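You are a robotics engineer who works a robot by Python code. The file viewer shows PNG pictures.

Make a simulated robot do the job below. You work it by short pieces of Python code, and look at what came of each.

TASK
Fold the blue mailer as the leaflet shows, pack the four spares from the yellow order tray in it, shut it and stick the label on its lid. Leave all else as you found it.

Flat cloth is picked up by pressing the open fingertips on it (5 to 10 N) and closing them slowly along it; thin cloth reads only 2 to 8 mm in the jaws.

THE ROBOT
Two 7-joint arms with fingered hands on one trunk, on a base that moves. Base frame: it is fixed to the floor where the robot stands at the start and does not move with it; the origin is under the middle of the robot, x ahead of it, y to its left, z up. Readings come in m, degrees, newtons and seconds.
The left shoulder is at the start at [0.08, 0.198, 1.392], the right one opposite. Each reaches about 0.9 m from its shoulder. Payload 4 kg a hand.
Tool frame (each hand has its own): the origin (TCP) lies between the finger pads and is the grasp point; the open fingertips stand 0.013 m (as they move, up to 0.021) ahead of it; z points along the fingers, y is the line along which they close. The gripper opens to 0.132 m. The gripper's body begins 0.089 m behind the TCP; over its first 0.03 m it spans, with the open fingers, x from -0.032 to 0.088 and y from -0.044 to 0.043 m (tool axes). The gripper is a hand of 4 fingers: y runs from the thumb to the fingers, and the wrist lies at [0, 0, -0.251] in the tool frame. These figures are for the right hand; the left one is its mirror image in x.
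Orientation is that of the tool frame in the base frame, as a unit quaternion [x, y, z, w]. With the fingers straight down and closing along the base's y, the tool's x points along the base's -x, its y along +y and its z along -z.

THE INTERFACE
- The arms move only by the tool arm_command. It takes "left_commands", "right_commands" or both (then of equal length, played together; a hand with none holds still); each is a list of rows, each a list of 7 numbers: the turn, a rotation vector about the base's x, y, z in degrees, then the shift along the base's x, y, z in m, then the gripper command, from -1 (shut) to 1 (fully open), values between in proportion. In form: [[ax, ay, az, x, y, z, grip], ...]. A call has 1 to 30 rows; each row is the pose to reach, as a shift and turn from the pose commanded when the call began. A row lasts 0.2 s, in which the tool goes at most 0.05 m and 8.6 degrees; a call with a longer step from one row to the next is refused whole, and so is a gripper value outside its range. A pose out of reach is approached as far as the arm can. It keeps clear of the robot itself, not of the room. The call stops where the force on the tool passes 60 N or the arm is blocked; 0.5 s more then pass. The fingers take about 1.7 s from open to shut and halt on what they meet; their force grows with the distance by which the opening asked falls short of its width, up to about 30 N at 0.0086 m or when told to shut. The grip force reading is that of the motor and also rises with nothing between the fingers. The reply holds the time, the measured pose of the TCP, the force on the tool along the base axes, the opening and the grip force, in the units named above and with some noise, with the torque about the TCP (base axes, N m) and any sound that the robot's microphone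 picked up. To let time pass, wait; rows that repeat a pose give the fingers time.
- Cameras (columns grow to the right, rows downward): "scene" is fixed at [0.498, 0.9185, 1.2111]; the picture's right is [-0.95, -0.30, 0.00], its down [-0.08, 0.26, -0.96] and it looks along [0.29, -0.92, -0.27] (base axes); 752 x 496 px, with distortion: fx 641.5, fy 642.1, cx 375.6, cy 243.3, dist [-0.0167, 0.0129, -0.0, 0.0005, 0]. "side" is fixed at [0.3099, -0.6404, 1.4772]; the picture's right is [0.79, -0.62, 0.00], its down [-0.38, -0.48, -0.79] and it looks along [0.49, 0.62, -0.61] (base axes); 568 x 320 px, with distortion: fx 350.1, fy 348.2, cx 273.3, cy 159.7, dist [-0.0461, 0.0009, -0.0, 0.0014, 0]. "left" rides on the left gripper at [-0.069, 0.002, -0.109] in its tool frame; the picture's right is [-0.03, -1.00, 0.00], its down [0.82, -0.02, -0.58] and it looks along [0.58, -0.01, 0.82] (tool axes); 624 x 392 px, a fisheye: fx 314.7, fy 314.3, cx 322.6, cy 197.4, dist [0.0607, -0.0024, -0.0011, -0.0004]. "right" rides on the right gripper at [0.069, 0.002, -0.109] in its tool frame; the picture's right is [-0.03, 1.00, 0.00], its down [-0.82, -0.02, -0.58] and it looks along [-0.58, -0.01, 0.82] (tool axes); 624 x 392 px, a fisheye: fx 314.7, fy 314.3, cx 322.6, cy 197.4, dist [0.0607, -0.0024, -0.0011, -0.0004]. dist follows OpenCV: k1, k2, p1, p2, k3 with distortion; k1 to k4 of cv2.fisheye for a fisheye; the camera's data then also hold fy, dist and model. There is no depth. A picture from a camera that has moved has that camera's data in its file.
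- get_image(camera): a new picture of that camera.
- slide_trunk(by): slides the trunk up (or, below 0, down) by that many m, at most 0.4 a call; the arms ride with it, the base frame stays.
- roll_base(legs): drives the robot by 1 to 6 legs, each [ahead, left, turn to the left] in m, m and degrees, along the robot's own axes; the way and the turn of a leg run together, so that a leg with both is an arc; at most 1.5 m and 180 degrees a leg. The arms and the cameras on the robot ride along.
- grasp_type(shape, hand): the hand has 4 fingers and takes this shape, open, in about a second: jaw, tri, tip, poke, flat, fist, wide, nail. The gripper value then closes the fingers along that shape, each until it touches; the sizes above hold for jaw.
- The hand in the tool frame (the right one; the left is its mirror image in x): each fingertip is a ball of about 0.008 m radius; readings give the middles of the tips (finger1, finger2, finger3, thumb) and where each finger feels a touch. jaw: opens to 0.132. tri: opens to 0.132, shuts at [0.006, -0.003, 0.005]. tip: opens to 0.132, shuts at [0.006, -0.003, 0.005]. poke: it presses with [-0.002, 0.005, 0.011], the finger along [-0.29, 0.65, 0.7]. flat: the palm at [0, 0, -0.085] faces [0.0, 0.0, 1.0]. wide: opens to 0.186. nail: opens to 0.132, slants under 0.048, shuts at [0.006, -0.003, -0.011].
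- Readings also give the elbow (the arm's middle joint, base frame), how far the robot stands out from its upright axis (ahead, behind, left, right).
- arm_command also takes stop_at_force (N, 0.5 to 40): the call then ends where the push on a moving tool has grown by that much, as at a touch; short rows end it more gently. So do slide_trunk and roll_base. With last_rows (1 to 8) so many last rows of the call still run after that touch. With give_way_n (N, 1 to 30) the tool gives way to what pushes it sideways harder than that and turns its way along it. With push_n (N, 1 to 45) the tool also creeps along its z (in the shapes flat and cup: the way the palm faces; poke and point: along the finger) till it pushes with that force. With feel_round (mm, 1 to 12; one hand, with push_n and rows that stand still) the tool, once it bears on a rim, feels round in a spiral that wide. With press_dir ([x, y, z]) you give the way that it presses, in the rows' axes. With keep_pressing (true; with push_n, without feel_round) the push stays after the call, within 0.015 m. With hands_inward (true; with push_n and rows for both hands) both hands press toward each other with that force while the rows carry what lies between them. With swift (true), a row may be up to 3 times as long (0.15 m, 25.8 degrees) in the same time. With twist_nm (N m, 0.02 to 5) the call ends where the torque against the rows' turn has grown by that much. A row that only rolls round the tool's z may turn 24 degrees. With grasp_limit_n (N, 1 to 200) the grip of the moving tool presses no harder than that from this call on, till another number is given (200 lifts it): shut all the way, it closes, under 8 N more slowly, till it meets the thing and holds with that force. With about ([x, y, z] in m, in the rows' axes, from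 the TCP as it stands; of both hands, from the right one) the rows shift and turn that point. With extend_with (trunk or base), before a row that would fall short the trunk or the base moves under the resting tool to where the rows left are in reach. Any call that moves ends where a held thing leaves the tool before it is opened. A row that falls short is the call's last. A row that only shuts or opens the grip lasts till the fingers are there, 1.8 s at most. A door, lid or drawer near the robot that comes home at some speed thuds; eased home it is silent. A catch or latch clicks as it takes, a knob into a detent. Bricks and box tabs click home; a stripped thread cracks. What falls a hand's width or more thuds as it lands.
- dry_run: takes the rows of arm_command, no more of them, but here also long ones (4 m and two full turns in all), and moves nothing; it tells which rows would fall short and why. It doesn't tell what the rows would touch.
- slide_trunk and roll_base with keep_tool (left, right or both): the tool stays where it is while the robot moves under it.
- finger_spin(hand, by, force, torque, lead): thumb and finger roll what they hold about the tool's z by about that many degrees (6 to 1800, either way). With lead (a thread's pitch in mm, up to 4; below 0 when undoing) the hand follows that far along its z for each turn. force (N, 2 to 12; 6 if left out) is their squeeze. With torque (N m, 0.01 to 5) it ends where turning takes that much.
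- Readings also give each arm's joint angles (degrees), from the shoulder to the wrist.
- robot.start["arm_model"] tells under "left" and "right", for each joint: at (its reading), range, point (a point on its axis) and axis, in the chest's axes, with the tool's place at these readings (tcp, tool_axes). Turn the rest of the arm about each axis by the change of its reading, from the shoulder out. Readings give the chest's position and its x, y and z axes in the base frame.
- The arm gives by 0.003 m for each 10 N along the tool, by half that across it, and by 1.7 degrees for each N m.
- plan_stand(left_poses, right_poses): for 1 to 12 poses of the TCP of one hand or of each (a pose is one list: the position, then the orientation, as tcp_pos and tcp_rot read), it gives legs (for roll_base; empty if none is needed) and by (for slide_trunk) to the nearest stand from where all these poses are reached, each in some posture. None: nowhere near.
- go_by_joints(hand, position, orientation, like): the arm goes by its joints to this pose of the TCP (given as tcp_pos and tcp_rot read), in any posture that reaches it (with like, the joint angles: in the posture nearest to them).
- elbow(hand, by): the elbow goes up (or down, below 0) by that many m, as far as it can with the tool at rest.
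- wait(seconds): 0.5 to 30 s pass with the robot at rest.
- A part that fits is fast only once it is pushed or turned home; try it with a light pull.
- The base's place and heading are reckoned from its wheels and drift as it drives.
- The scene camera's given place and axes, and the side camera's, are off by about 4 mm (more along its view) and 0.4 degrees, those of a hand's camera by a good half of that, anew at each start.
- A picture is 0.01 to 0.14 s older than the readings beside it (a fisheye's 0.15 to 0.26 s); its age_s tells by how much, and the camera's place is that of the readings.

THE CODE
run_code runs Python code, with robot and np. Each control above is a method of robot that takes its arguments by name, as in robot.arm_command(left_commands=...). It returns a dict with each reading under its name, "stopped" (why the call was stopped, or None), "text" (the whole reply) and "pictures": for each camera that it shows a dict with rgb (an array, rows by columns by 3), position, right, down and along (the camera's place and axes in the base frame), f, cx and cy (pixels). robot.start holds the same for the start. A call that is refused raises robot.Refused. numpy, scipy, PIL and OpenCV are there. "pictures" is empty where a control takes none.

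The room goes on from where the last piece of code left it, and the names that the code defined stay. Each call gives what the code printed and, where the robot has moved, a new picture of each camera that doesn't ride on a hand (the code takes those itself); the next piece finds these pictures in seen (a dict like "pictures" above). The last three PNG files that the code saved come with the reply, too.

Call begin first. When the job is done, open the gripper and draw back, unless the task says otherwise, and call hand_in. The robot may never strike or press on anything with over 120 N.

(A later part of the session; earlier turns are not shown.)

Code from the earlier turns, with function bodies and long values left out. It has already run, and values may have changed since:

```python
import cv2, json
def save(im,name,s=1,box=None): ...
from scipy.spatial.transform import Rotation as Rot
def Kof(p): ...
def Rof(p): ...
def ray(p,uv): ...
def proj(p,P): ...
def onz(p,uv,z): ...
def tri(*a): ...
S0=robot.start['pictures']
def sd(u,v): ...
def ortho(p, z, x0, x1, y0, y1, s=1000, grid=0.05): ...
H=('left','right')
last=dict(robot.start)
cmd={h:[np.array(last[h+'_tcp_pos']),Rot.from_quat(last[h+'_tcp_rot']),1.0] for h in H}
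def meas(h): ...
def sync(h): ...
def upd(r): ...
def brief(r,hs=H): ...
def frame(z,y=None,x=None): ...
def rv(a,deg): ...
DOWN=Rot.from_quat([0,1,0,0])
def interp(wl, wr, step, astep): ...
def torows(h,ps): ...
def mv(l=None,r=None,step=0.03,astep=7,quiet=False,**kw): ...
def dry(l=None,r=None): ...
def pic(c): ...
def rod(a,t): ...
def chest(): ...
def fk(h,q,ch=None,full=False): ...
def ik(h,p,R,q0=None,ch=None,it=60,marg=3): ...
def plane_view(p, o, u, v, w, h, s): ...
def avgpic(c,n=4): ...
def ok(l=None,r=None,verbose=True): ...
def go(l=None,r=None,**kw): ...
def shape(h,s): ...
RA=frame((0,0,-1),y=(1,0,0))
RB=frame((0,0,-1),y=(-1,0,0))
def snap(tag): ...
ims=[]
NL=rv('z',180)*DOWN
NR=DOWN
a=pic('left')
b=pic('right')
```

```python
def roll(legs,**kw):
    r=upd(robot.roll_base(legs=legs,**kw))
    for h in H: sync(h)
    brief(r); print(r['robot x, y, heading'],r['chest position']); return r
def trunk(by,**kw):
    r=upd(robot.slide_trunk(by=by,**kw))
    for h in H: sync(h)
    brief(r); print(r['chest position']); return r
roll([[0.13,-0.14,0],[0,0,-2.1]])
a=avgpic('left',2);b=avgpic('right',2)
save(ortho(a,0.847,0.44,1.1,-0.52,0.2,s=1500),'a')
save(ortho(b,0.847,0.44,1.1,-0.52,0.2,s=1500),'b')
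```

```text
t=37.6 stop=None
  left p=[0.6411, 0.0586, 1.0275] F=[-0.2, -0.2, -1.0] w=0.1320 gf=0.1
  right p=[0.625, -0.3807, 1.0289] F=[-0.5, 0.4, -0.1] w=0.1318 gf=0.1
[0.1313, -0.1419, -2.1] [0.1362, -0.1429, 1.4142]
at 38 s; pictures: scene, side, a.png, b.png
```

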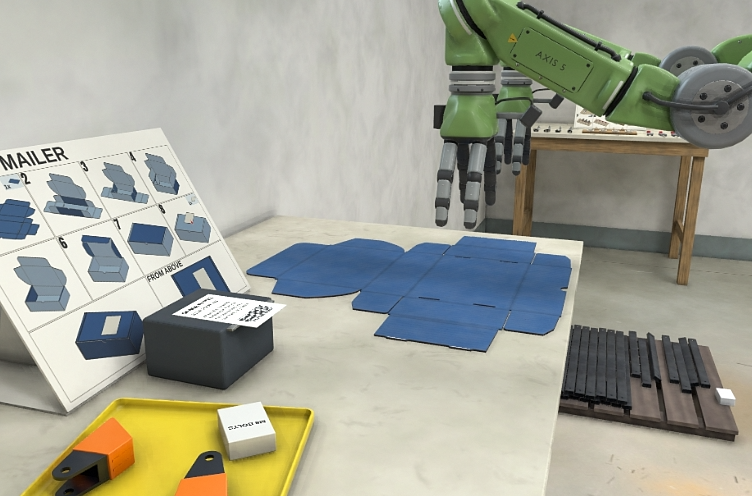

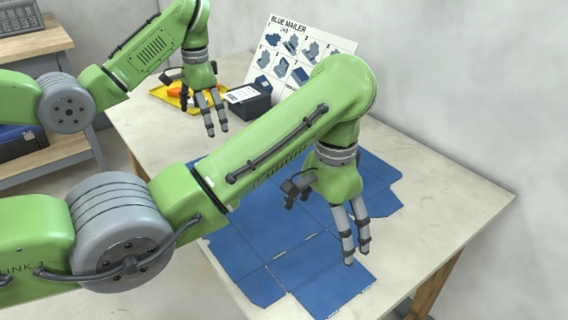

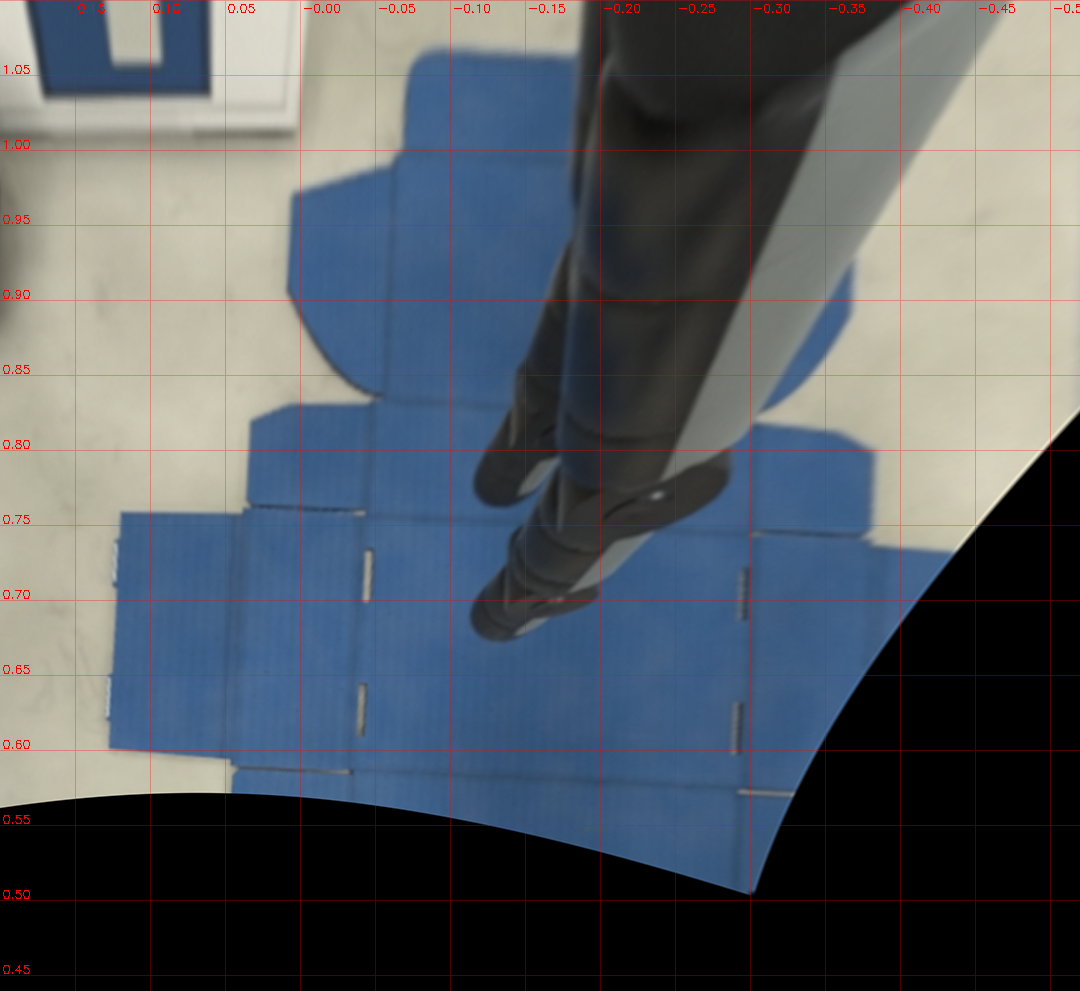

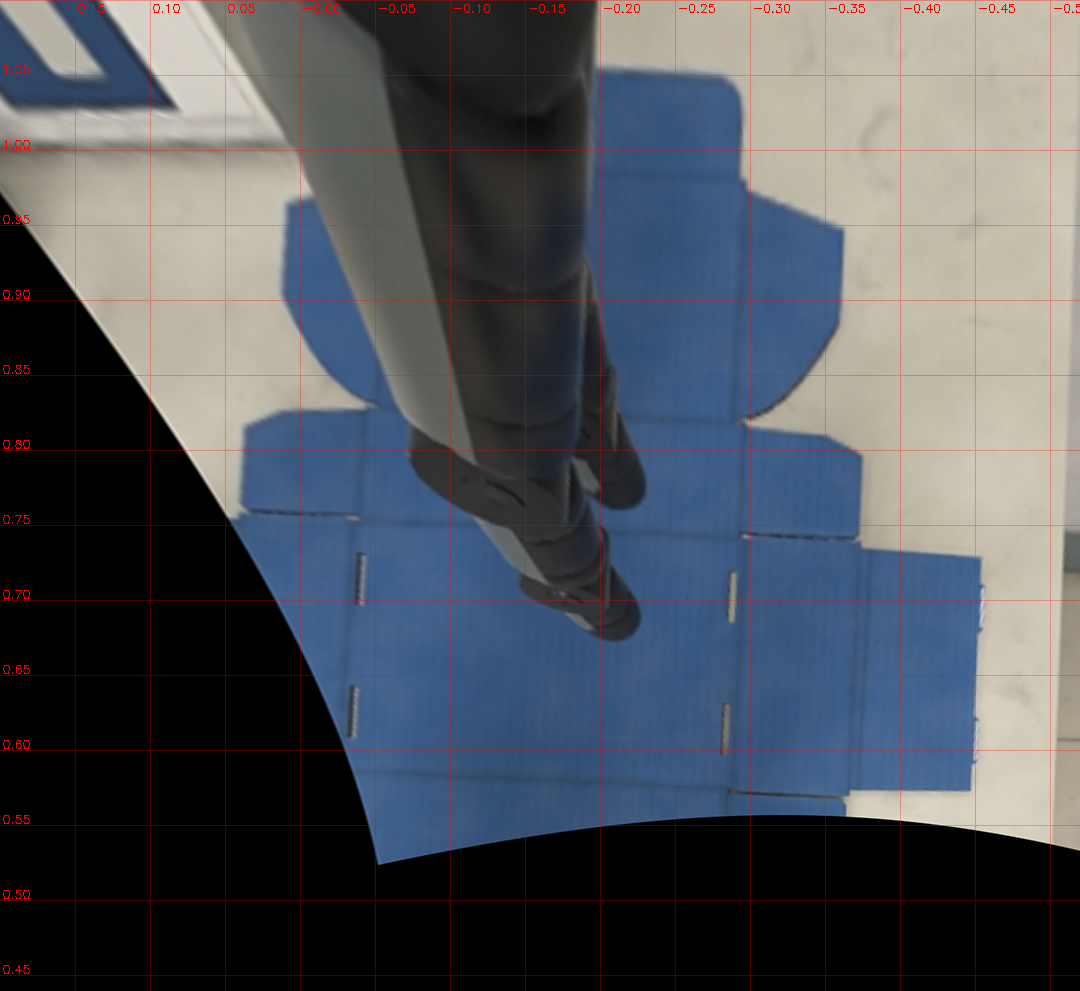

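```python
YAW=-2.2
NLy=rv('z',YAW)*NL; NRy=rv('z',YAW)*NR
def tips(h):
    p,R=meas(h); return p+R.apply(np.array(last[h+'_fingertips']))
def touch(h,d,f=3,step=0.003,**kw):
    t=(cmd[h][0]+np.array(d),)
    return mv(**{h[0]:t},step=step,stop_at_force=f,**kw)
go(l=((0.60,0.24,0.90),NLy),r=((0.66,-0.165,0.90),NRy))
touch('left',(0,0,-0.05)); print(tips('left'))
touch('right',(0,0,-0.05)); print(tips('right'))
r=upd(robot.wait(seconds=1)); brief(r); print(tips('left'),tips('right'))
```

```text
t=40.7 stop=None
  left p=[0.5987, 0.2443, 0.9011] F=[-0.3, -0.4, 1.0] w=0.1320 gf=0.0
  right p=[0.6584, -0.1624, 0.9001] F=[0.0, -0.1, 0.1] w=0.1318 gf=0.1
  # left joints allow a turn about the tool's z of: [200.0, -160.0]
  # right joints allow a turn about the tool's z of: [100.0, -250.0]
t=44.3 stop=stopped in row 15 (left hand): the force on the tool changed by as much as was asked; the commanded pose now lies on the row's line, as far along as the tool got
  left p=[0.5987, 0.2428, 0.8629] F=[-1.1, -0.2, 2.0] w=0.1318 gf=0.0
  # left_touch: [[-0.0186, 0.0737, 0.0118], [0.0183, 0.0744, 0.0117], [0.0181, -0.0738, 0.0125], [-0.018, -0.0739, 0.0132]]
  # left joints allow a turn about the tool's z of: [200.0, -150.0]
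  # stopped in row 15 (left hand): the force on the tool changed by as much as was asked; the commanded pose now lies on the row's line, as far along as the tool got
[[0.5778 0.1693 0.8585]
 [0.6136 0.1679 0.8578]
 [0.6195 0.3159 0.8578]
 [0.5841 0.3176 0.8586]]
t=47.6 stop=stopped in row 14 (right hand): the force on the tool changed by as much as was asked; the commanded pose now lies on the row's line, as far along as the tool got
  right p=[0.658, -0.1621, 0.8656] F=[-1.0, 0.1, 1.2] w=0.1319 gf=0.0
  # left_touch: [-, [0.0181, 0.0741, 0.0129], -, [-0.0181, -0.0736, 0.0132]]
  # right_touch: [[0.0183, 0.0738, 0.012], [-0.0182, 0.0743, 0.0129], -, [0.0192, -0.074, 0.0127]]
  # right joints allow a turn about the tool's z of: [90.0, -260.0]
  # stopped in row 14 (right hand): the force on the tool changed by as much as was asked; the commanded pose now lies on the row's line, as far along as the tool got
[[ 0.6423 -0.0877  0.8605]
 [ 0.6785 -0.0892  0.8608]
 [ 0.6736 -0.2369  0.8608]
 [ 0.6365 -0.2354  0.8609]]
t=48.6 stop=None
  left p=[0.5986, 0.2424, 0.863] F=[0.3, -0.6, 1.8] w=0.1312 gf=0.0
  right p=[0.6581, -0.1621, 0.8657] F=[-1.2, -0.4, 1.6] w=0.1311 gf=0.0
  # left_mean force: [-0.18, -0.21, 1.44]
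  # left_touch: [-, [0.0176, 0.0734, 0.0122], -, [-0.0187, -0.0744, 0.012]]
  # right_mean force: [-0.8, -0.24, 1.66]
  # right_touch: [[0.0179, 0.0744, 0.0113], [-0.0188, 0.0744, 0.0135], -, -]
[[0.5777 0.1689 0.8586]
 [0.6144 0.1675 0.8581]
 [0.6194 0.3155 0.8579]
 [0.584  0.3172 0.8587]] [[ 0.6424 -0.0877  0.8606]
 [ 0.6786 -0.0892  0.8609]
 [ 0.6737 -0.2369  0.8609]
 [ 0.6366 -0.2354  0.861 ]]
at 49 s; pictures: scene, side
```

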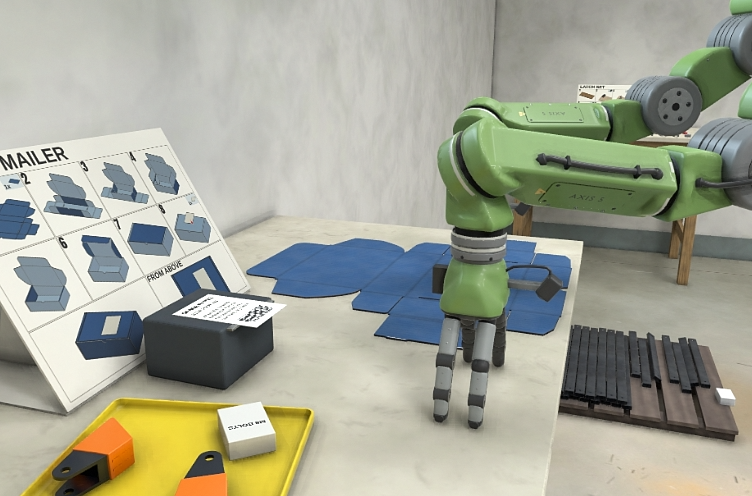

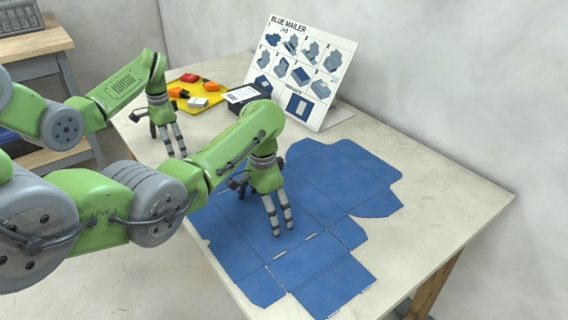

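```python
def free(h):
    return (h+'_touch') not in last['text'] and np.linalg.norm(last[h+'_force'])<2.0
_mv=mv
def mv(l=None,r=None,**kw):
    res=_mv(l=l,r=r,**kw)
    for h,w in (('left',l),('right',r)):
        if w is not None and free(h): sync(h)
    return res
ZT=0.850; ZC=0.853
go(l=[((0.6,0.24,0.95),),((0.58,0.08,1.0),NLy)],r=[((0.66,-0.165,0.95),),((0.58,-0.17,1.08),NRy)])
a=avgpic('left',3);b=avgpic('right',3);SC=avgpic('scene',3);SD=avgpic('side',3)
save(ortho(a,ZC,0.46,1.08,-0.52,0.18,s=2000),'a')
save(ortho(b,ZC,0.46,1.08,-0.52,0.18,s=2000),'b')
PA,PB=a,b
```

```text
t=51.6 stop=None
  left p=[0.5788, 0.0799, 1.0008] F=[0.1, -0.1, -0.7] w=0.1311 gf=0.0
  right p=[0.5803, -0.1711, 1.0794] F=[-0.1, 0.2, 0.3] w=0.1317 gf=0.1
  # left joints allow a turn about the tool's z of: [210.0, -160.0]
  # right joints allow a turn about the tool's z of: [130.0, -230.0]
at 52 s; pictures: scene, side, a.png, b.png
```

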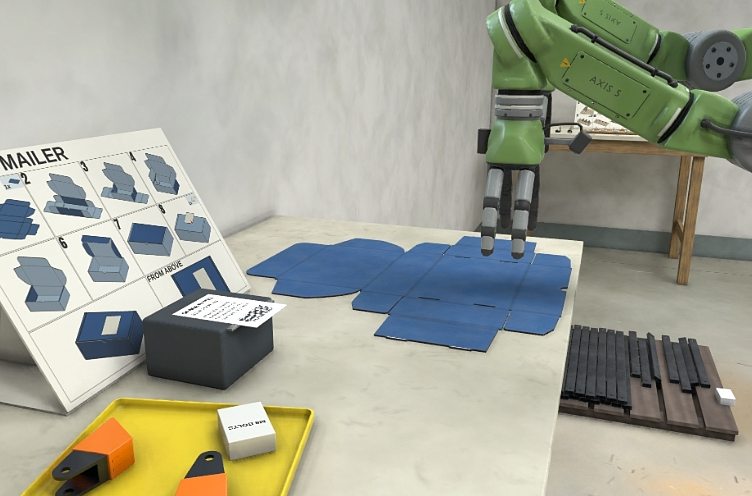

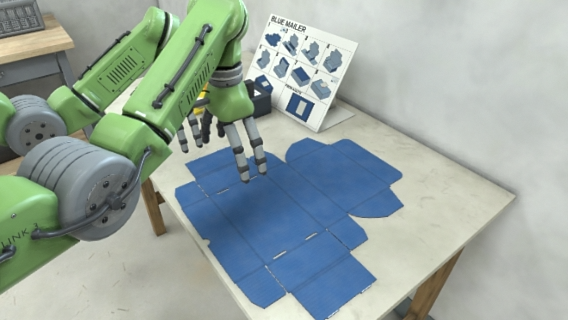

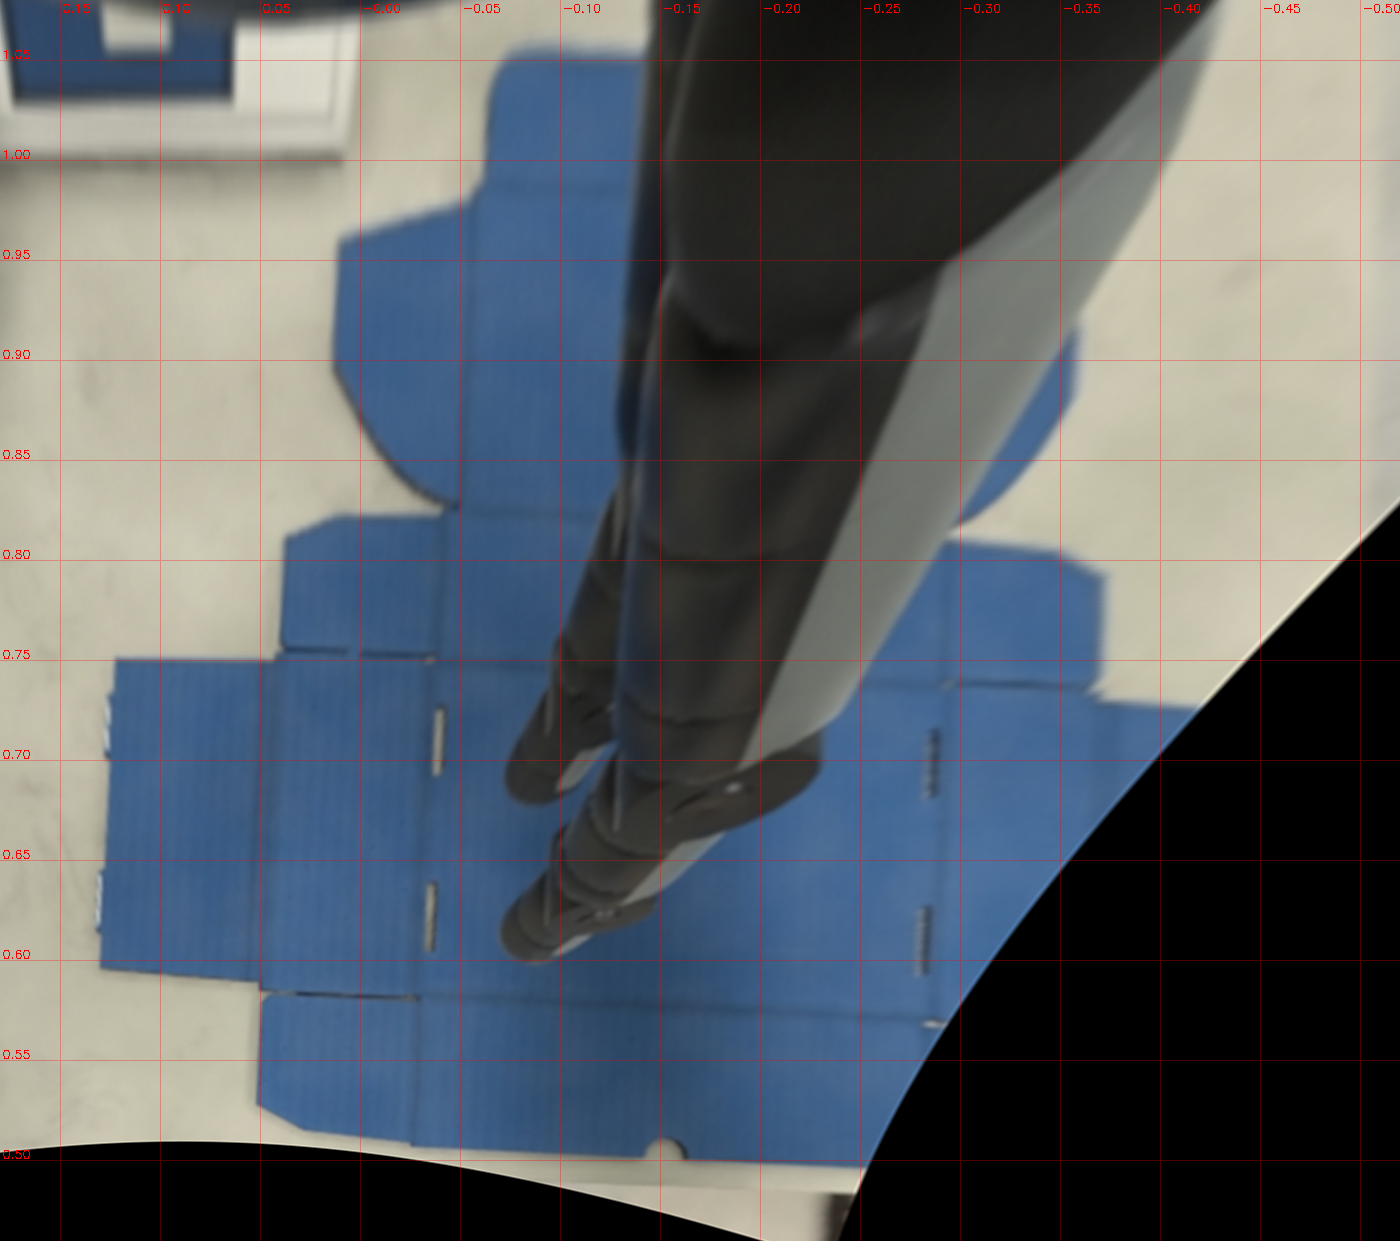

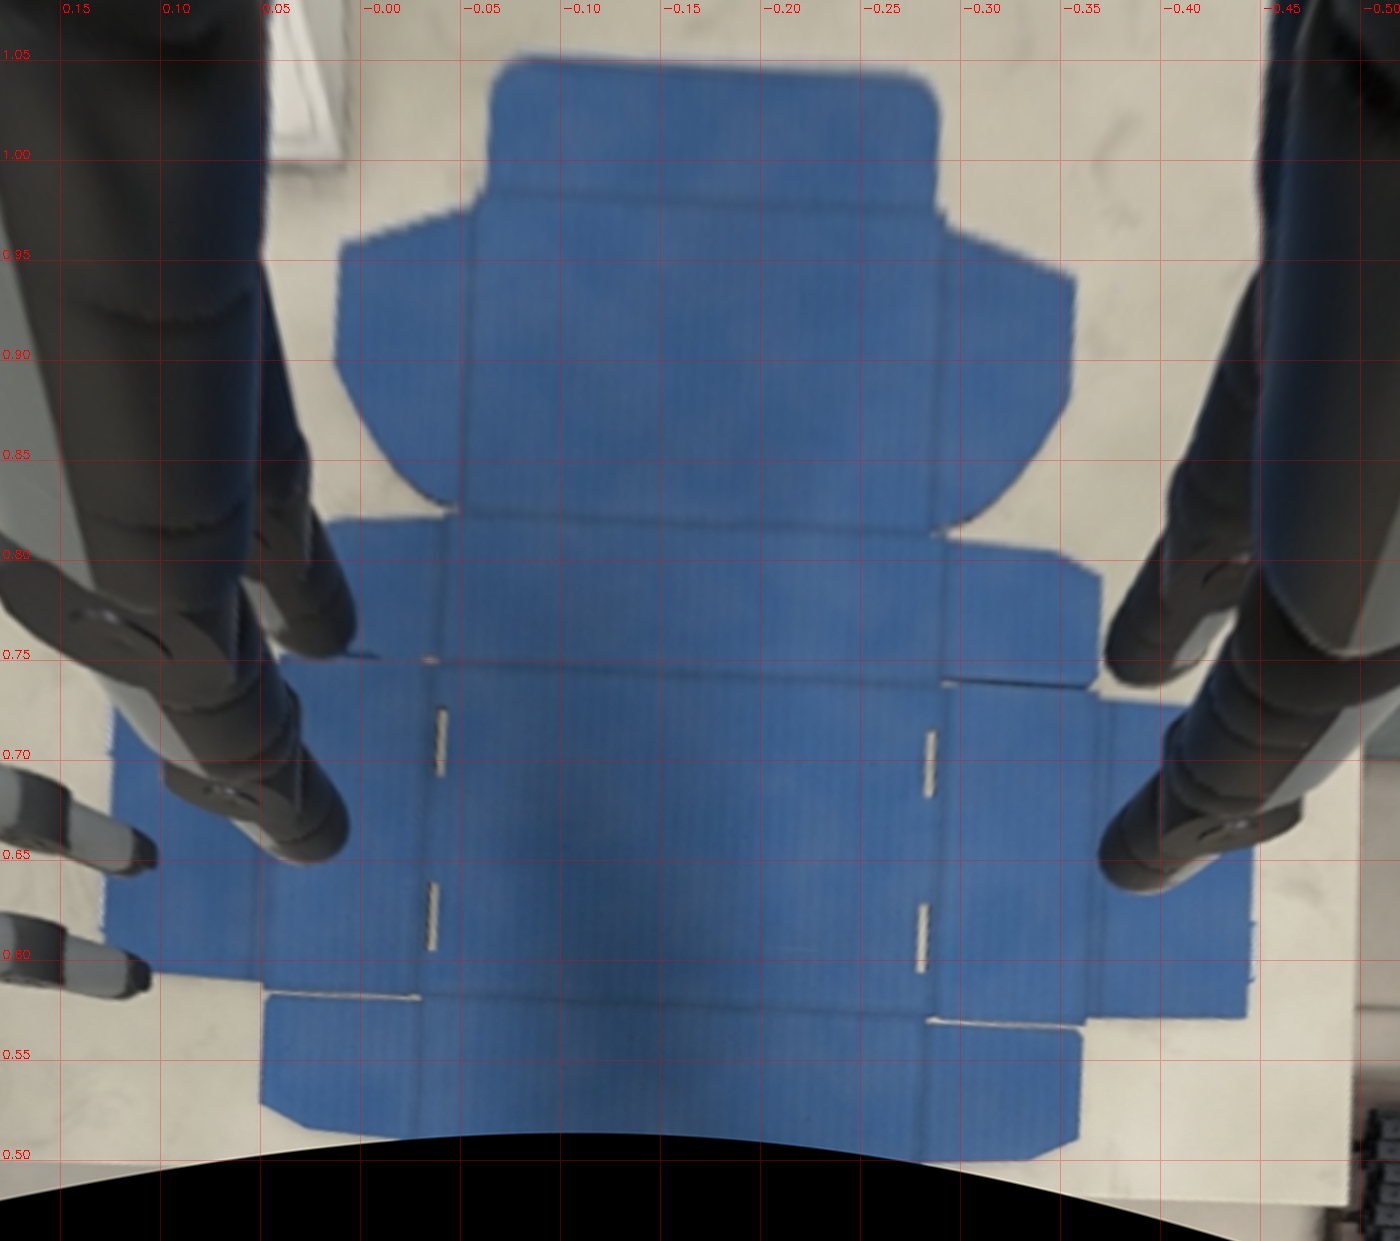

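```python
BOX={'c':np.array([0.660,-0.161,ZT]),'yaw':-2.5}
def BR_(): return rv('z',BOX['yaw'])
def B(u,v,z=0): return BOX['c']+BR_().apply([u,v,z])
def toB(P): return BR_().inv().apply(np.array(P)-BOX['c'])
def BF(z,y=None,x=None): return BR_()*frame(z,y=y,x=x)
D2=0.0835;W2=0.128;HH=0.076
PAN={}
PAN['floor']=(None,None,None,[(-D2,-W2),(D2,-W2),(D2,W2),(-D2,W2)])
PAN['F']=('floor',(-D2,0),(0,1),[(-D2,-.1255),(-D2,.1255),(-.159,.1255),(-.159,.011),(-.149,.005),(-.149,-.005),(-.159,-.011),(-.159,-.1255)])
PAN['K']=('floor',(D2,0),(0,-1),[(D2,-.1255),(D2,.1255),(.159,.1255),(.159,-.1255)])
PAN['lid']=('K',(.159,0),(0,-1),[(.159,-.117),(.159,.117),(.320,.117),(.320,-.117)])
PAN['T']=('lid',(.320,0),(0,-1),[(.320,-.112),(.320,.112),(.372,.112),(.384,.107),(.389,.095),(.389,-.095),(.384,-.107),(.372,-.112)])
for s,n in ((1,'L'),(-1,'R')):
    PAN['eF'+n]=('F',(0,s*.1255),(s,0),[(-.086,s*.1255),(-.086,s*.205),(-.141,s*.205),(-.154,s*.182),(-.157,s*.1255)])
    PAN['eK'+n]=('K',(0,s*.1255),(s,0),[(.086,s*.1255),(.086,s*.205),(.141,s*.205),(.154,s*.182),(.157,s*.1255)])
    PAN['S'+n]=('floor',(0,s*W2),(s,0),[(-D2,s*W2),(D2,s*W2),(D2,s*.206),(-D2,s*.206)])
    PAN['P'+n]=('S'+n,(0,s*.206),(s,0),[(-.080,s*.206),(.080,s*.206),(.080,s*.2125),(-.080,s*.2125)])
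    PAN['I'+n]=('P'+n,(0,s*.2125),(s,0),[(-.080,s*.2125),(.080,s*.2125),(.077,s*.2875),(-.077,s*.2875)])
    PAN['f'+n]=('lid',(0,s*.117),(s,0),[(.162,s*.117),(.168,s*.134),(.18,s*.149),(.205,s*.169),(.232,s*.184),(.293,s*.184),(.312,s*.117)])
ANG={k:0. for k in PAN}
def xf(k,A):
    par,o,a,_=PAN[k]
    if par is None: return BR_().as_matrix(),BOX['c']+[0,0,.0015]
    R,t=xf(par,A); o=np.array([*o,0]); Ri=rod(np.array([*a,0.]),np.radians(A[k]))
    return R@Ri,t+R@(o-Ri@o)
def pp(k,u,v,n=0,A=None):
    R,t=xf(k,A or ANG); return R@np.array([u,v,n])+t
def poly(k,A=None,n=0):
    R,t=xf(k,A or ANG); P=np.array(PAN[k][3]); return np.c_[P,np.full(len(P),n)]@R.T+t
def dens(P,m=8): return np.vstack([np.linspace(P[i],P[(i+1)%len(P)],m,endpoint=False) for i in range(len(P))])
def over(p,s=2,A=None,keys=None,pts=None,box=None,n=0):
    im=cv2.resize(np.ascontiguousarray(p['rgb']),None,fx=s,fy=s,interpolation=cv2.INTER_CUBIC)
    for k in (PAN if keys is None else keys):
        uv=(proj(p,dens(poly(k,A,n)))+.5)*s-.5
        cv2.polylines(im,[np.round(np.clip(uv,-5000,5000)*8).astype(np.int32)],True,(255,255,0),1,cv2.LINE_AA,3)
    if pts is not None:
        for q in (proj(p,pts)+.5)*s-.5: cv2.circle(im,tuple(np.round(q).astype(int).tolist()),3,(255,0,0),-1)
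    if box is not None: im=im[int(box[1]*s):int(box[3]*s),int(box[0]*s):int(box[2]*s)]
    return im
def blue(p):
    f=p['rgb'].astype(float); return np.clip(((f[...,2]-f[...,0])/(f[...,2]+f[...,0]+20)-0.08)/0.2,0,1)
def rmask(p,A=None,n=0.0015,ss=3,keys=None):
    h,w=p['rgb'].shape[:2]; m=np.zeros((h*ss,w*ss),np.uint8)
    for k in (keys or PAN):
        uv=(proj(p,dens(poly(k,A,n),4))+.5)*ss-.5
        cv2.fillPoly(m,[np.round(np.clip(uv,-5000,5000)*16).astype(np.int32)],255,cv2.LINE_8,4)
    return cv2.resize(m,(w,h),interpolation=cv2.INTER_AREA)/255.
def adj(p,d):
    q=dict(p); R=Rot.from_rotvec(d[3:]).as_matrix()
    q['position']=p['position']+d[:3]
    for k in ('right','down','along'): q[k]=R@p[k]
    return q
CAL={}
for c,p in (('scene',S0['scene']),('side',S0['side'])):
    bm=blue(p); roi=cv2.dilate((rmask(p)>0).astype(np.uint8),np.ones((15,15)))>0
    def res(x):
        d=x*np.r_[[.004]*3,[.007]*3]
        e=cv2.GaussianBlur(rmask(adj(p,d))-bm,(0,0),1.5)[roi]
        return np.r_[e*2,x]
    x=np.zeros(6)
    for it in range(8):
        r0=res(x); J=np.array([(res(x+np.eye(6)[i]*.2)-res(x-np.eye(6)[i]*.2))/.4 for i in range(6)]).T
        x=x-np.linalg.lstsq(J,r0,rcond=None)[0]
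    CAL[c]=x*np.r_[[.004]*3,[.007]*3]; print(c,CAL[c],np.sum(res(x)**2),np.sum(res(x*0)**2))
def pic(c):
    p=robot.get_image(camera=c)['pictures'][c]
    return adj(p,CAL[c]) if c in CAL else p
save(over(adj(S0['scene'],CAL['scene']),3,box=(230,220,600,370),n=.0015),'a')
save(over(adj(S0['side'],CAL['side']),4,box=(160,120,420,320),n=.0015),'b')
save(over(PB,2,n=.0015),'c')
```

```text
scene [ 0.0075 -0.0128 -0.0058 -0.0096  0.0032 -0.0024] 103.59341275211065 8832.976750222073
side [ 0.0029 -0.0005 -0.0002 -0.0002  0.0038 -0.004 ] 169.23148348965663 643.0565010881012
at 52 s; pictures: a.png, b.png, c.png
```

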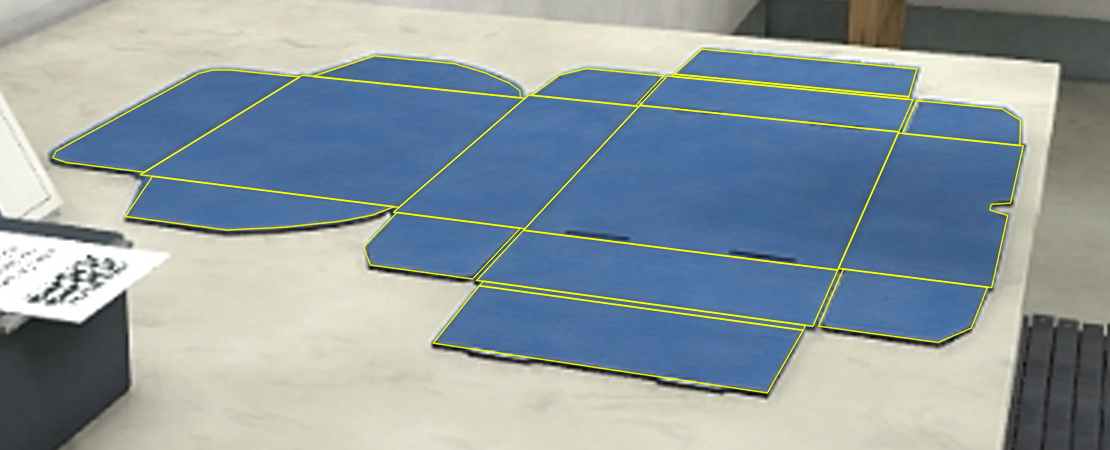

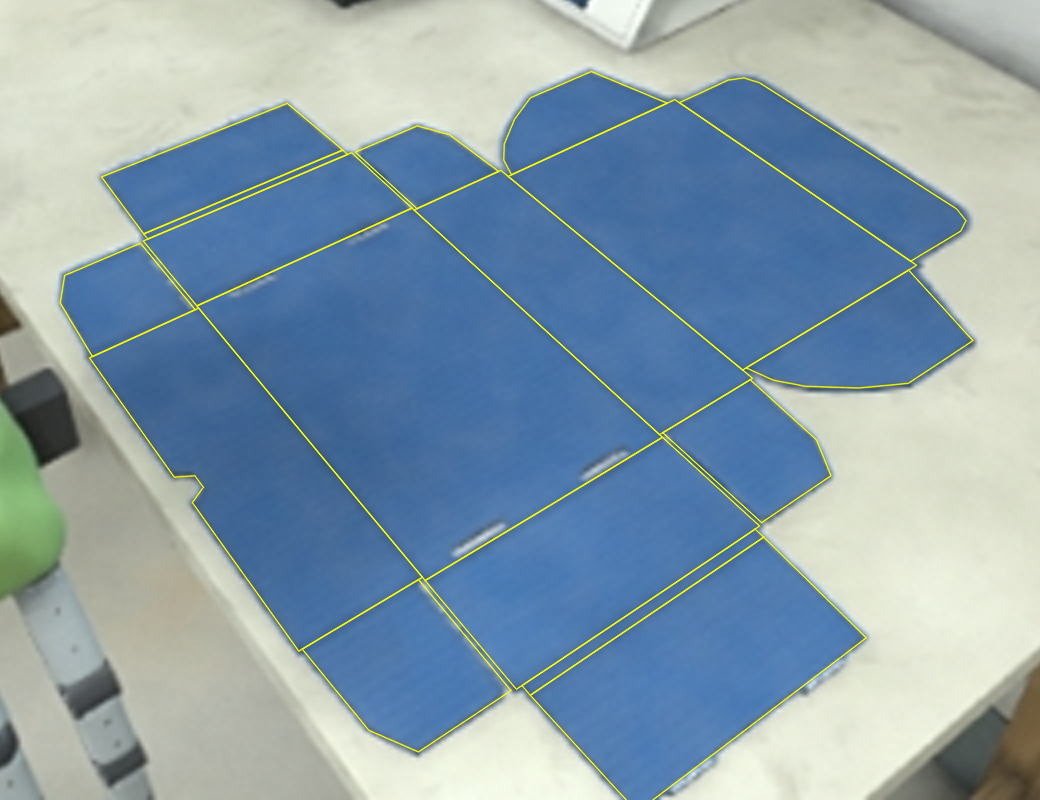

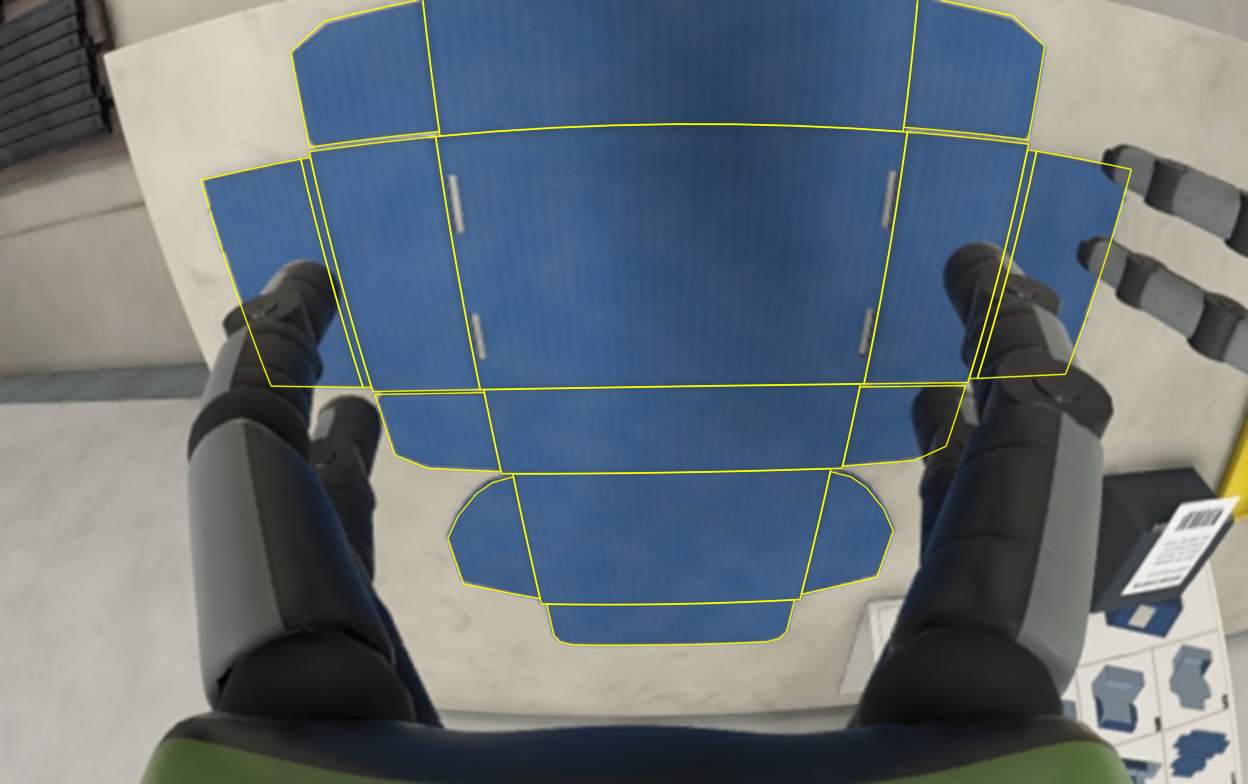

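```python
def gv(w,full=0.132): return 2*w/full-1
RH=BF((0,0,-1),y=(0,1,0))
shape('left','nail')
# left: y toward -u (fingers near side), tilt so near side is lower
RN=BR_()*rv('y',-5)*frame((0,0,-1),y=(-1,0,0))
print(RN.apply([0,0.031,-0.011]),RN.apply([0,-0.031,-0.011]))
TN=np.array([0,0.031,-0.011])
def at(P,R,off): return np.array(P)-R.apply(off)
go(r=[(B(0.035,-0.135,0.12),RH,gv(0.08)),(B(0.035,-0.135,0.024),)],l=[(B(-0.09,0.17,0.12),rv('z',-45)*NLy,-0.3),(at(B(-0.168,0.06,0.035),RN,TN),RN,-0.3)])
def press(h,n=10,keep=True,rows=6,**kw):
    r=upd(robot.arm_command(**{h+'_commands':[[0,0,0,0,0,0,cmd[h][2]]]*rows},push_n=n,keep_pressing=keep,**kw)); sync(h); brief(r,[h]); return r
touch('right',(0,0,-0.02),f=3)
press('right',12)
print(toB(tips('left')))
touch('left',(0,0,-0.035),f=2,step=0.002)
print(toB(tips('left')))
a=pic('left'); save(over(a,2,n=.0015),'a'); save(pic('scene'),'b',4,(470,200,640,340))
```

```text
[-0.0318  0.0014  0.0083] [ 0.0299 -0.0013  0.0137]
t=56.3 stop=None
  left p=[0.5259, -0.0964, 0.8765] F=[-0.1, 0.5, -0.3] w=0.0476 gf=0.1
  right p=[0.689, -0.297, 0.8744] F=[-0.6, 0.4, -0.8] w=0.0793 gf=0.0
  # left joints allow a turn about the tool's z of: [160.0, -190.0]
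  # right joints allow a turn about the tool's z of: [110.0, -240.0]
t=57.8 stop=stopped in row 5 (right hand): the force on the tool changed by as much as was asked; the commanded pose now lies on the row's line, as far along as the tool got
  right p=[0.6886, -0.2976, 0.8666] F=[0.8, -0.9, 0.3] w=0.0795 gf=0.0
  # right_touch: [[0.0211, 0.0502, 0.0139], -, -, -]
  # right joints allow a turn about the tool's z of: [110.0, -240.0]
  # stopped in row 5 (right hand): the force on the tool changed by as much as was asked; the commanded pose now lies on the row's line, as far along as the tool got
t=59.1 stop=None
  right p=[0.6884, -0.2953, 0.8676] F=[-3.6, -1.8, 12.4] w=0.0805 gf=0.1
  # left_mean force: [-0.01, -0.19, 0.16]
  # right_mean force: [-3.75, -0.74, 11.24]
  # right_still pressing with: 12
  # right_touch: [[0.0204, 0.0506, 0.0141], [-0.0154, 0.0498, 0.0148], [-0.0157, -0.0518, 0.0134], -]
  # right joints allow a turn about the tool's z of: [110.0, -240.0]
[[-0.1685  0.0782  0.035 ]
 [-0.1679  0.0417  0.0353]
 [-0.1071  0.0423  0.0408]
 [-0.1061  0.078   0.041 ]]
t=62.8 stop=stopped in row 15 (left hand): the force on the tool changed by as much as was asked; the commanded pose now lies on the row's line, as far along as the tool got
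  left p=[0.5256, -0.0961, 0.8506] F=[0.4, 0.0, -0.1] w=0.0480 gf=0.0
  # left_touch: [[-0.0168, 0.0268, -0.0022], -, -, -]
  # right_still pressing with: 12
  # right_touch: [[0.0185, 0.0506, 0.0138], -, [-0.0181, -0.0501, 0.0142], -]
  # left joints allow a turn about the tool's z of: [160.0, -180.0]
  # stopped in row 15 (left hand): the force on the tool changed by as much as was asked; the commanded pose now lies on the row's line, as far along as the tool got
[[-0.169   0.0772  0.0089]
 [-0.1684  0.0407  0.0092]
 [-0.1077  0.0413  0.0147]
 [-0.1067  0.077   0.0149]]
at 63 s; pictures: scene, side, a.png, b.png
```

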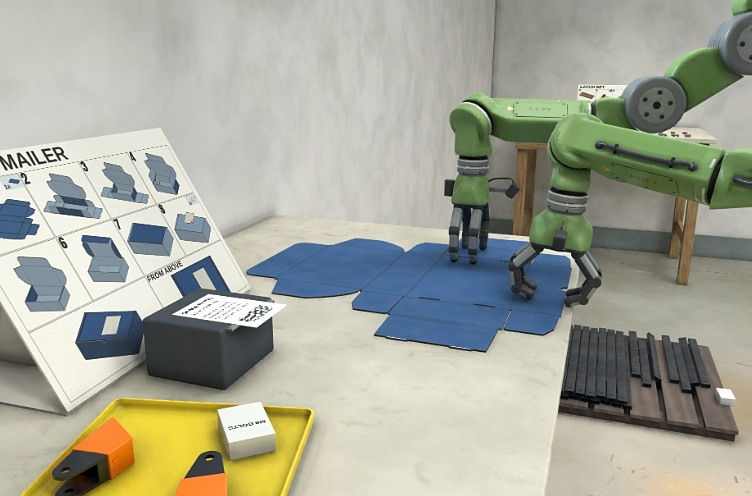

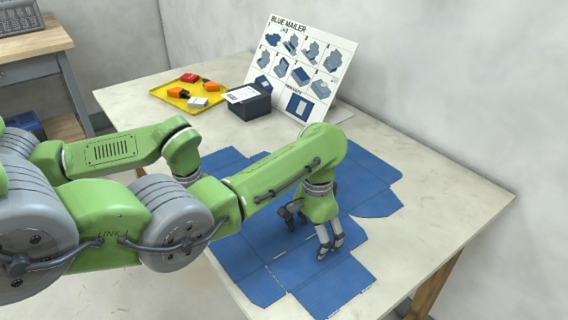

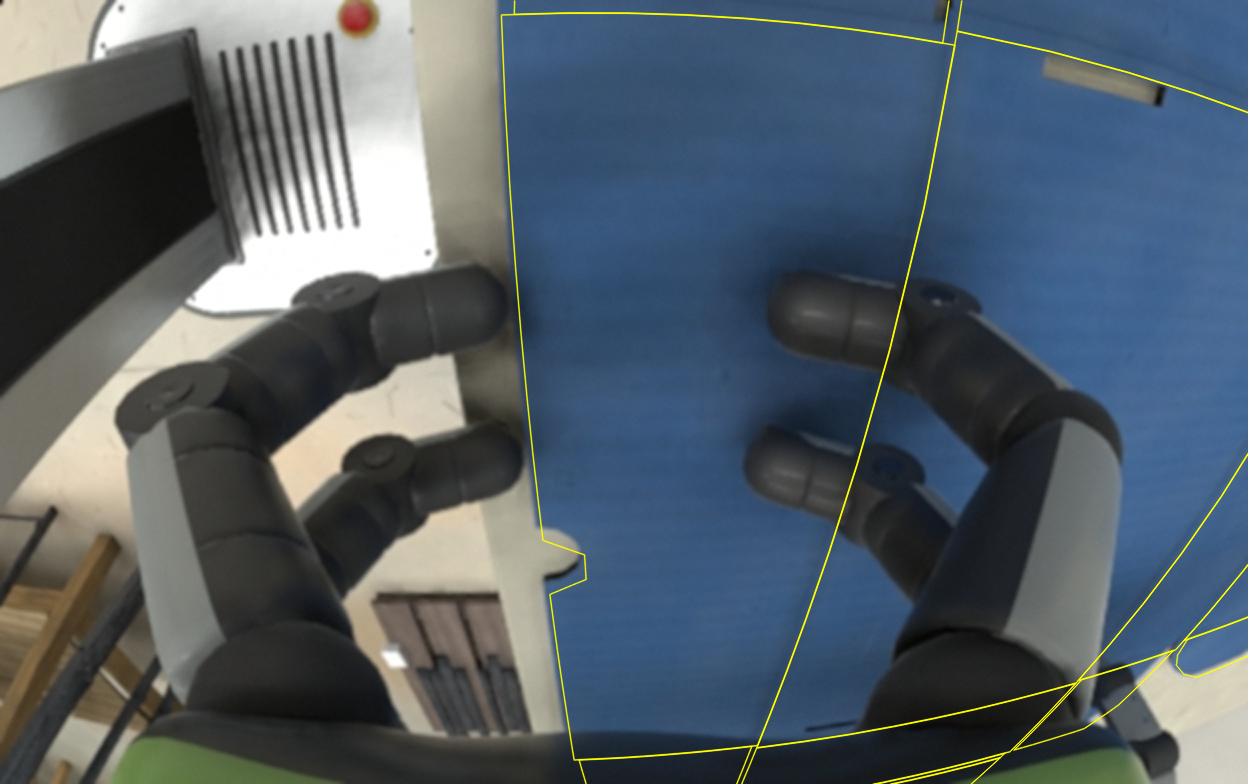

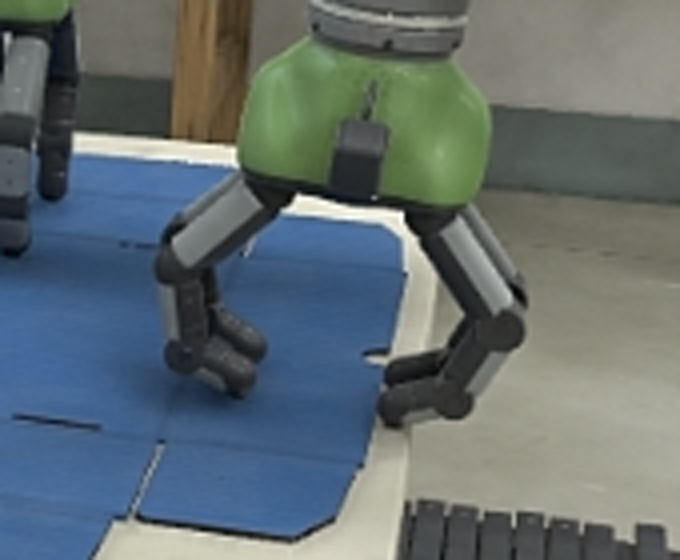

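```python
def rel(h,du=0,dv=0,dz=0,g=None,**kw):
    return mv(**{h[0]:(cmd[h][0]+BR_().apply([du,dv,dz]),None,g)},**kw)
def st(h):
    F=BR_().inv().apply(last[h+'_force']); t=[l for l in last['text'].split('\n') if l.startswith(h+'_touch')]
    print(h,'F',F.round(1),'tips',toB(tips(h)).round(4).tolist(),t)
rel('left',dz=-0.0005,quiet=True); st('left')
for i in range(5):
    _mv(l=(cmd['left'][0]+BR_().apply([0.002,0,0]),),quiet=True); st('left')
    if BR_().inv().apply(last['left_force'])[0]<-6: break
st('right')
a=pic('left'); save(over(a,2,n=.0015),'a'); save(pic('scene'),'b',6,(500,250,620,340))
```

```text
left F [-1.   0.7  3.1] tips [[-0.1689, 0.0771, 0.0087], [-0.1683, 0.0406, 0.009], [-0.1076, 0.0412, 0.0145], [-0.1066, 0.0769, 0.0147]] ['left_touch: [[-0.0178, 0.0268, -0.0029], [0.0186, 0.0267, -0.0029], -, -]']
left F [-1.   0.1  4.1] tips [[-0.1655, 0.0778, 0.0078], [-0.1649, 0.0413, 0.0082], [-0.1042, 0.042, 0.0135], [-0.1032, 0.0777, 0.0137]] ['left_touch: [[-0.0176, 0.0267, -0.0032], [0.0193, 0.0274, -0.0023], -, -]']
left F [-2.8 -0.6  4. ] tips [[-0.1658, 0.0768, 0.0072], [-0.166, 0.0416, 0.0074], [-0.1036, 0.0421, 0.0133], [-0.1025, 0.0778, 0.0134]] ['left_touch: [[-0.0183, 0.0277, -0.0025], [0.0184, 0.0273, -0.0032], -, -]']
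left F [-4.2  0.9  5. ] tips [[-0.1639, 0.0773, 0.0074], [-0.1649, 0.0411, 0.0075], [-0.1017, 0.0415, 0.0148], [-0.1007, 0.0772, 0.0149]] ['left_touch: [[-0.0181, 0.0278, -0.0034], [0.0192, 0.0278, -0.0031], -, -]']
left F [-5.8  0.4  4.5] tips [[-0.1643, 0.0769, 0.0096], [-0.1638, 0.0406, 0.0097], [-0.1016, 0.0411, 0.0157], [-0.1006, 0.0768, 0.0158]] ['left_touch: [[-0.0181, 0.0266, -0.0051], [0.0177, 0.0279, -0.0048], -, -]']
left F [-7.5  1.3  6.3] tips [[-0.1623, 0.0773, 0.0069], [-0.1624, 0.0409, 0.0075], [-0.1, 0.0413, 0.0129], [-0.099, 0.077, 0.0131]] ['left_touch: [[-0.018, 0.0268, -0.0049], [0.0195, 0.0282, -0.0052], -, -]']
right F [ 1.3 -1.2 12.2] tips [[0.0182, -0.0855, 0.0117], [0.0546, -0.0855, 0.0121], [0.054, -0.1813, 0.0116], [0.0182, -0.1819, 0.0104]] ['right_touch: [[0.0211, 0.0498, 0.0141], [-0.0145, 0.0493, 0.0139], [-0.0163, -0.0508, 0.0147], -]']
at 67 s; pictures: scene, side, a.png, b.png
```

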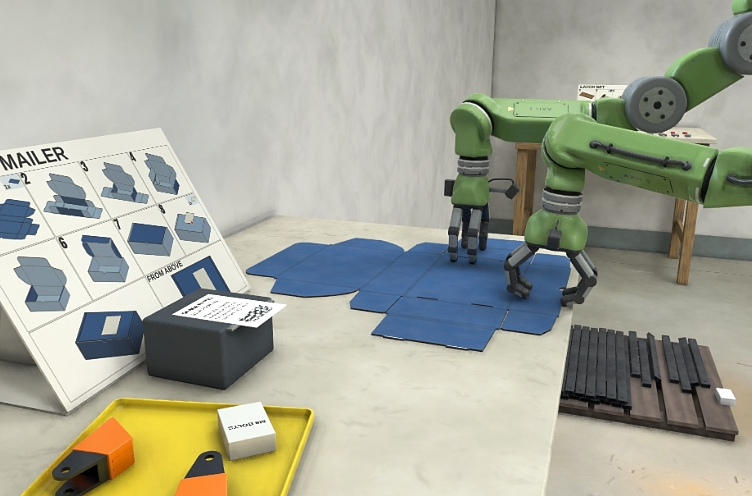

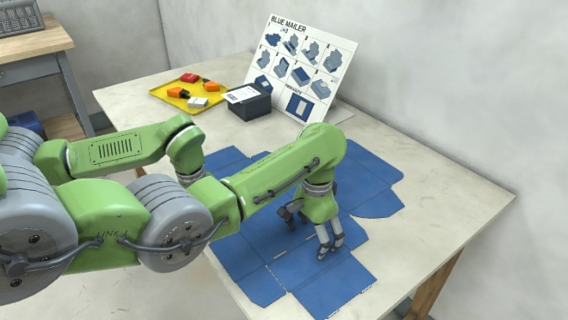

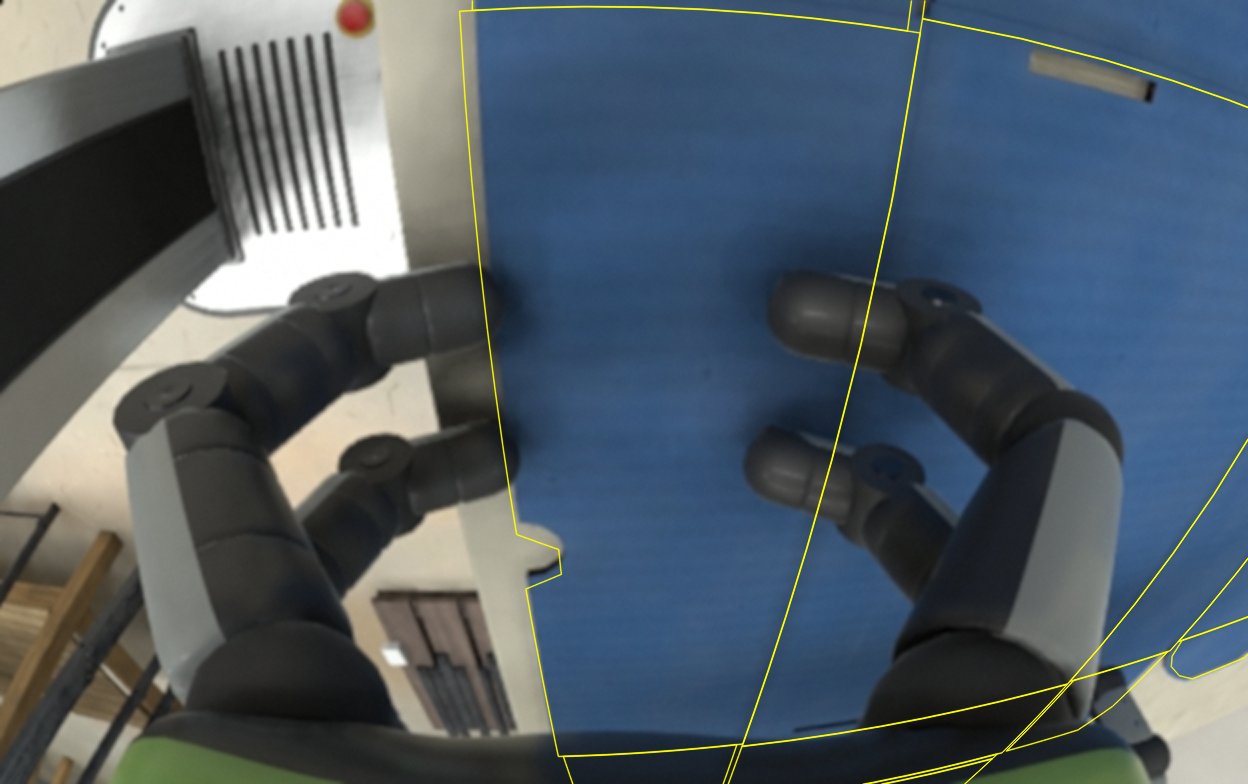

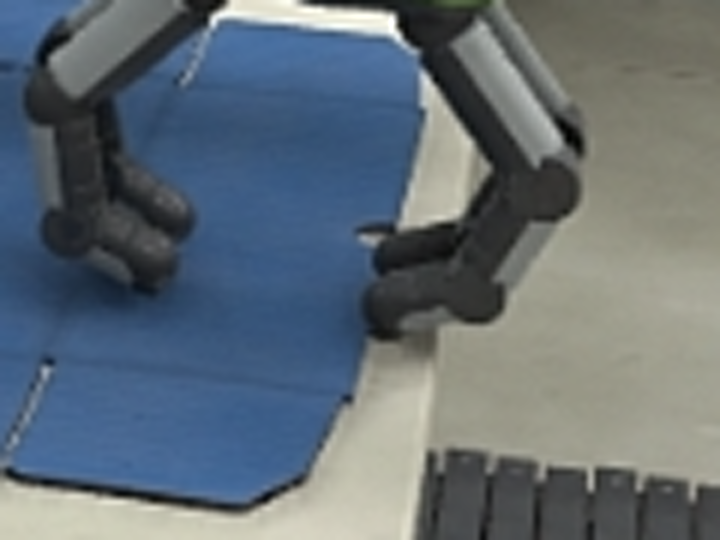

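```python
for dz,du in ((0.004,0.0005),(0.004,0.001),(0.006,0.0015)):
    _mv(l=(cmd['left'][0]+BR_().apply([du,0,dz]),),quiet=True,step=0.002); st('left')
a=pic('left'); save(over(a,2,n=.0015),'a'); save(pic('scene'),'b',6,(500,250,620,340))
```

```text
left F [-5.2  1.7  0.9] tips [[-0.1613, 0.0784, 0.0087], [-0.1606, 0.0425, 0.0091], [-0.0996, 0.0429, 0.0152], [-0.0985, 0.0786, 0.0153]] ['left_touch: [[-0.0133, 0.0266, -0.0026], [0.0208, 0.0282, -0.0021], -, -]']
left F [-4.8  2.3 -1.1] tips [[-0.1585, 0.078, 0.014], [-0.1582, 0.0411, 0.0138], [-0.0972, 0.0419, 0.0194], [-0.0962, 0.0776, 0.0196]] ['left_touch: [[-0.0141, 0.0267, -0.0036], [0.023, 0.0283, -0.003], -, -]']
left F [ 0.1 -0.4 -0.1] tips [[-0.1543, 0.0757, 0.0205], [-0.1518, 0.039, 0.0205], [-0.093, 0.0398, 0.026], [-0.092, 0.0755, 0.0262]] []
at 70 s; pictures: scene, side, a.png, b.png
```

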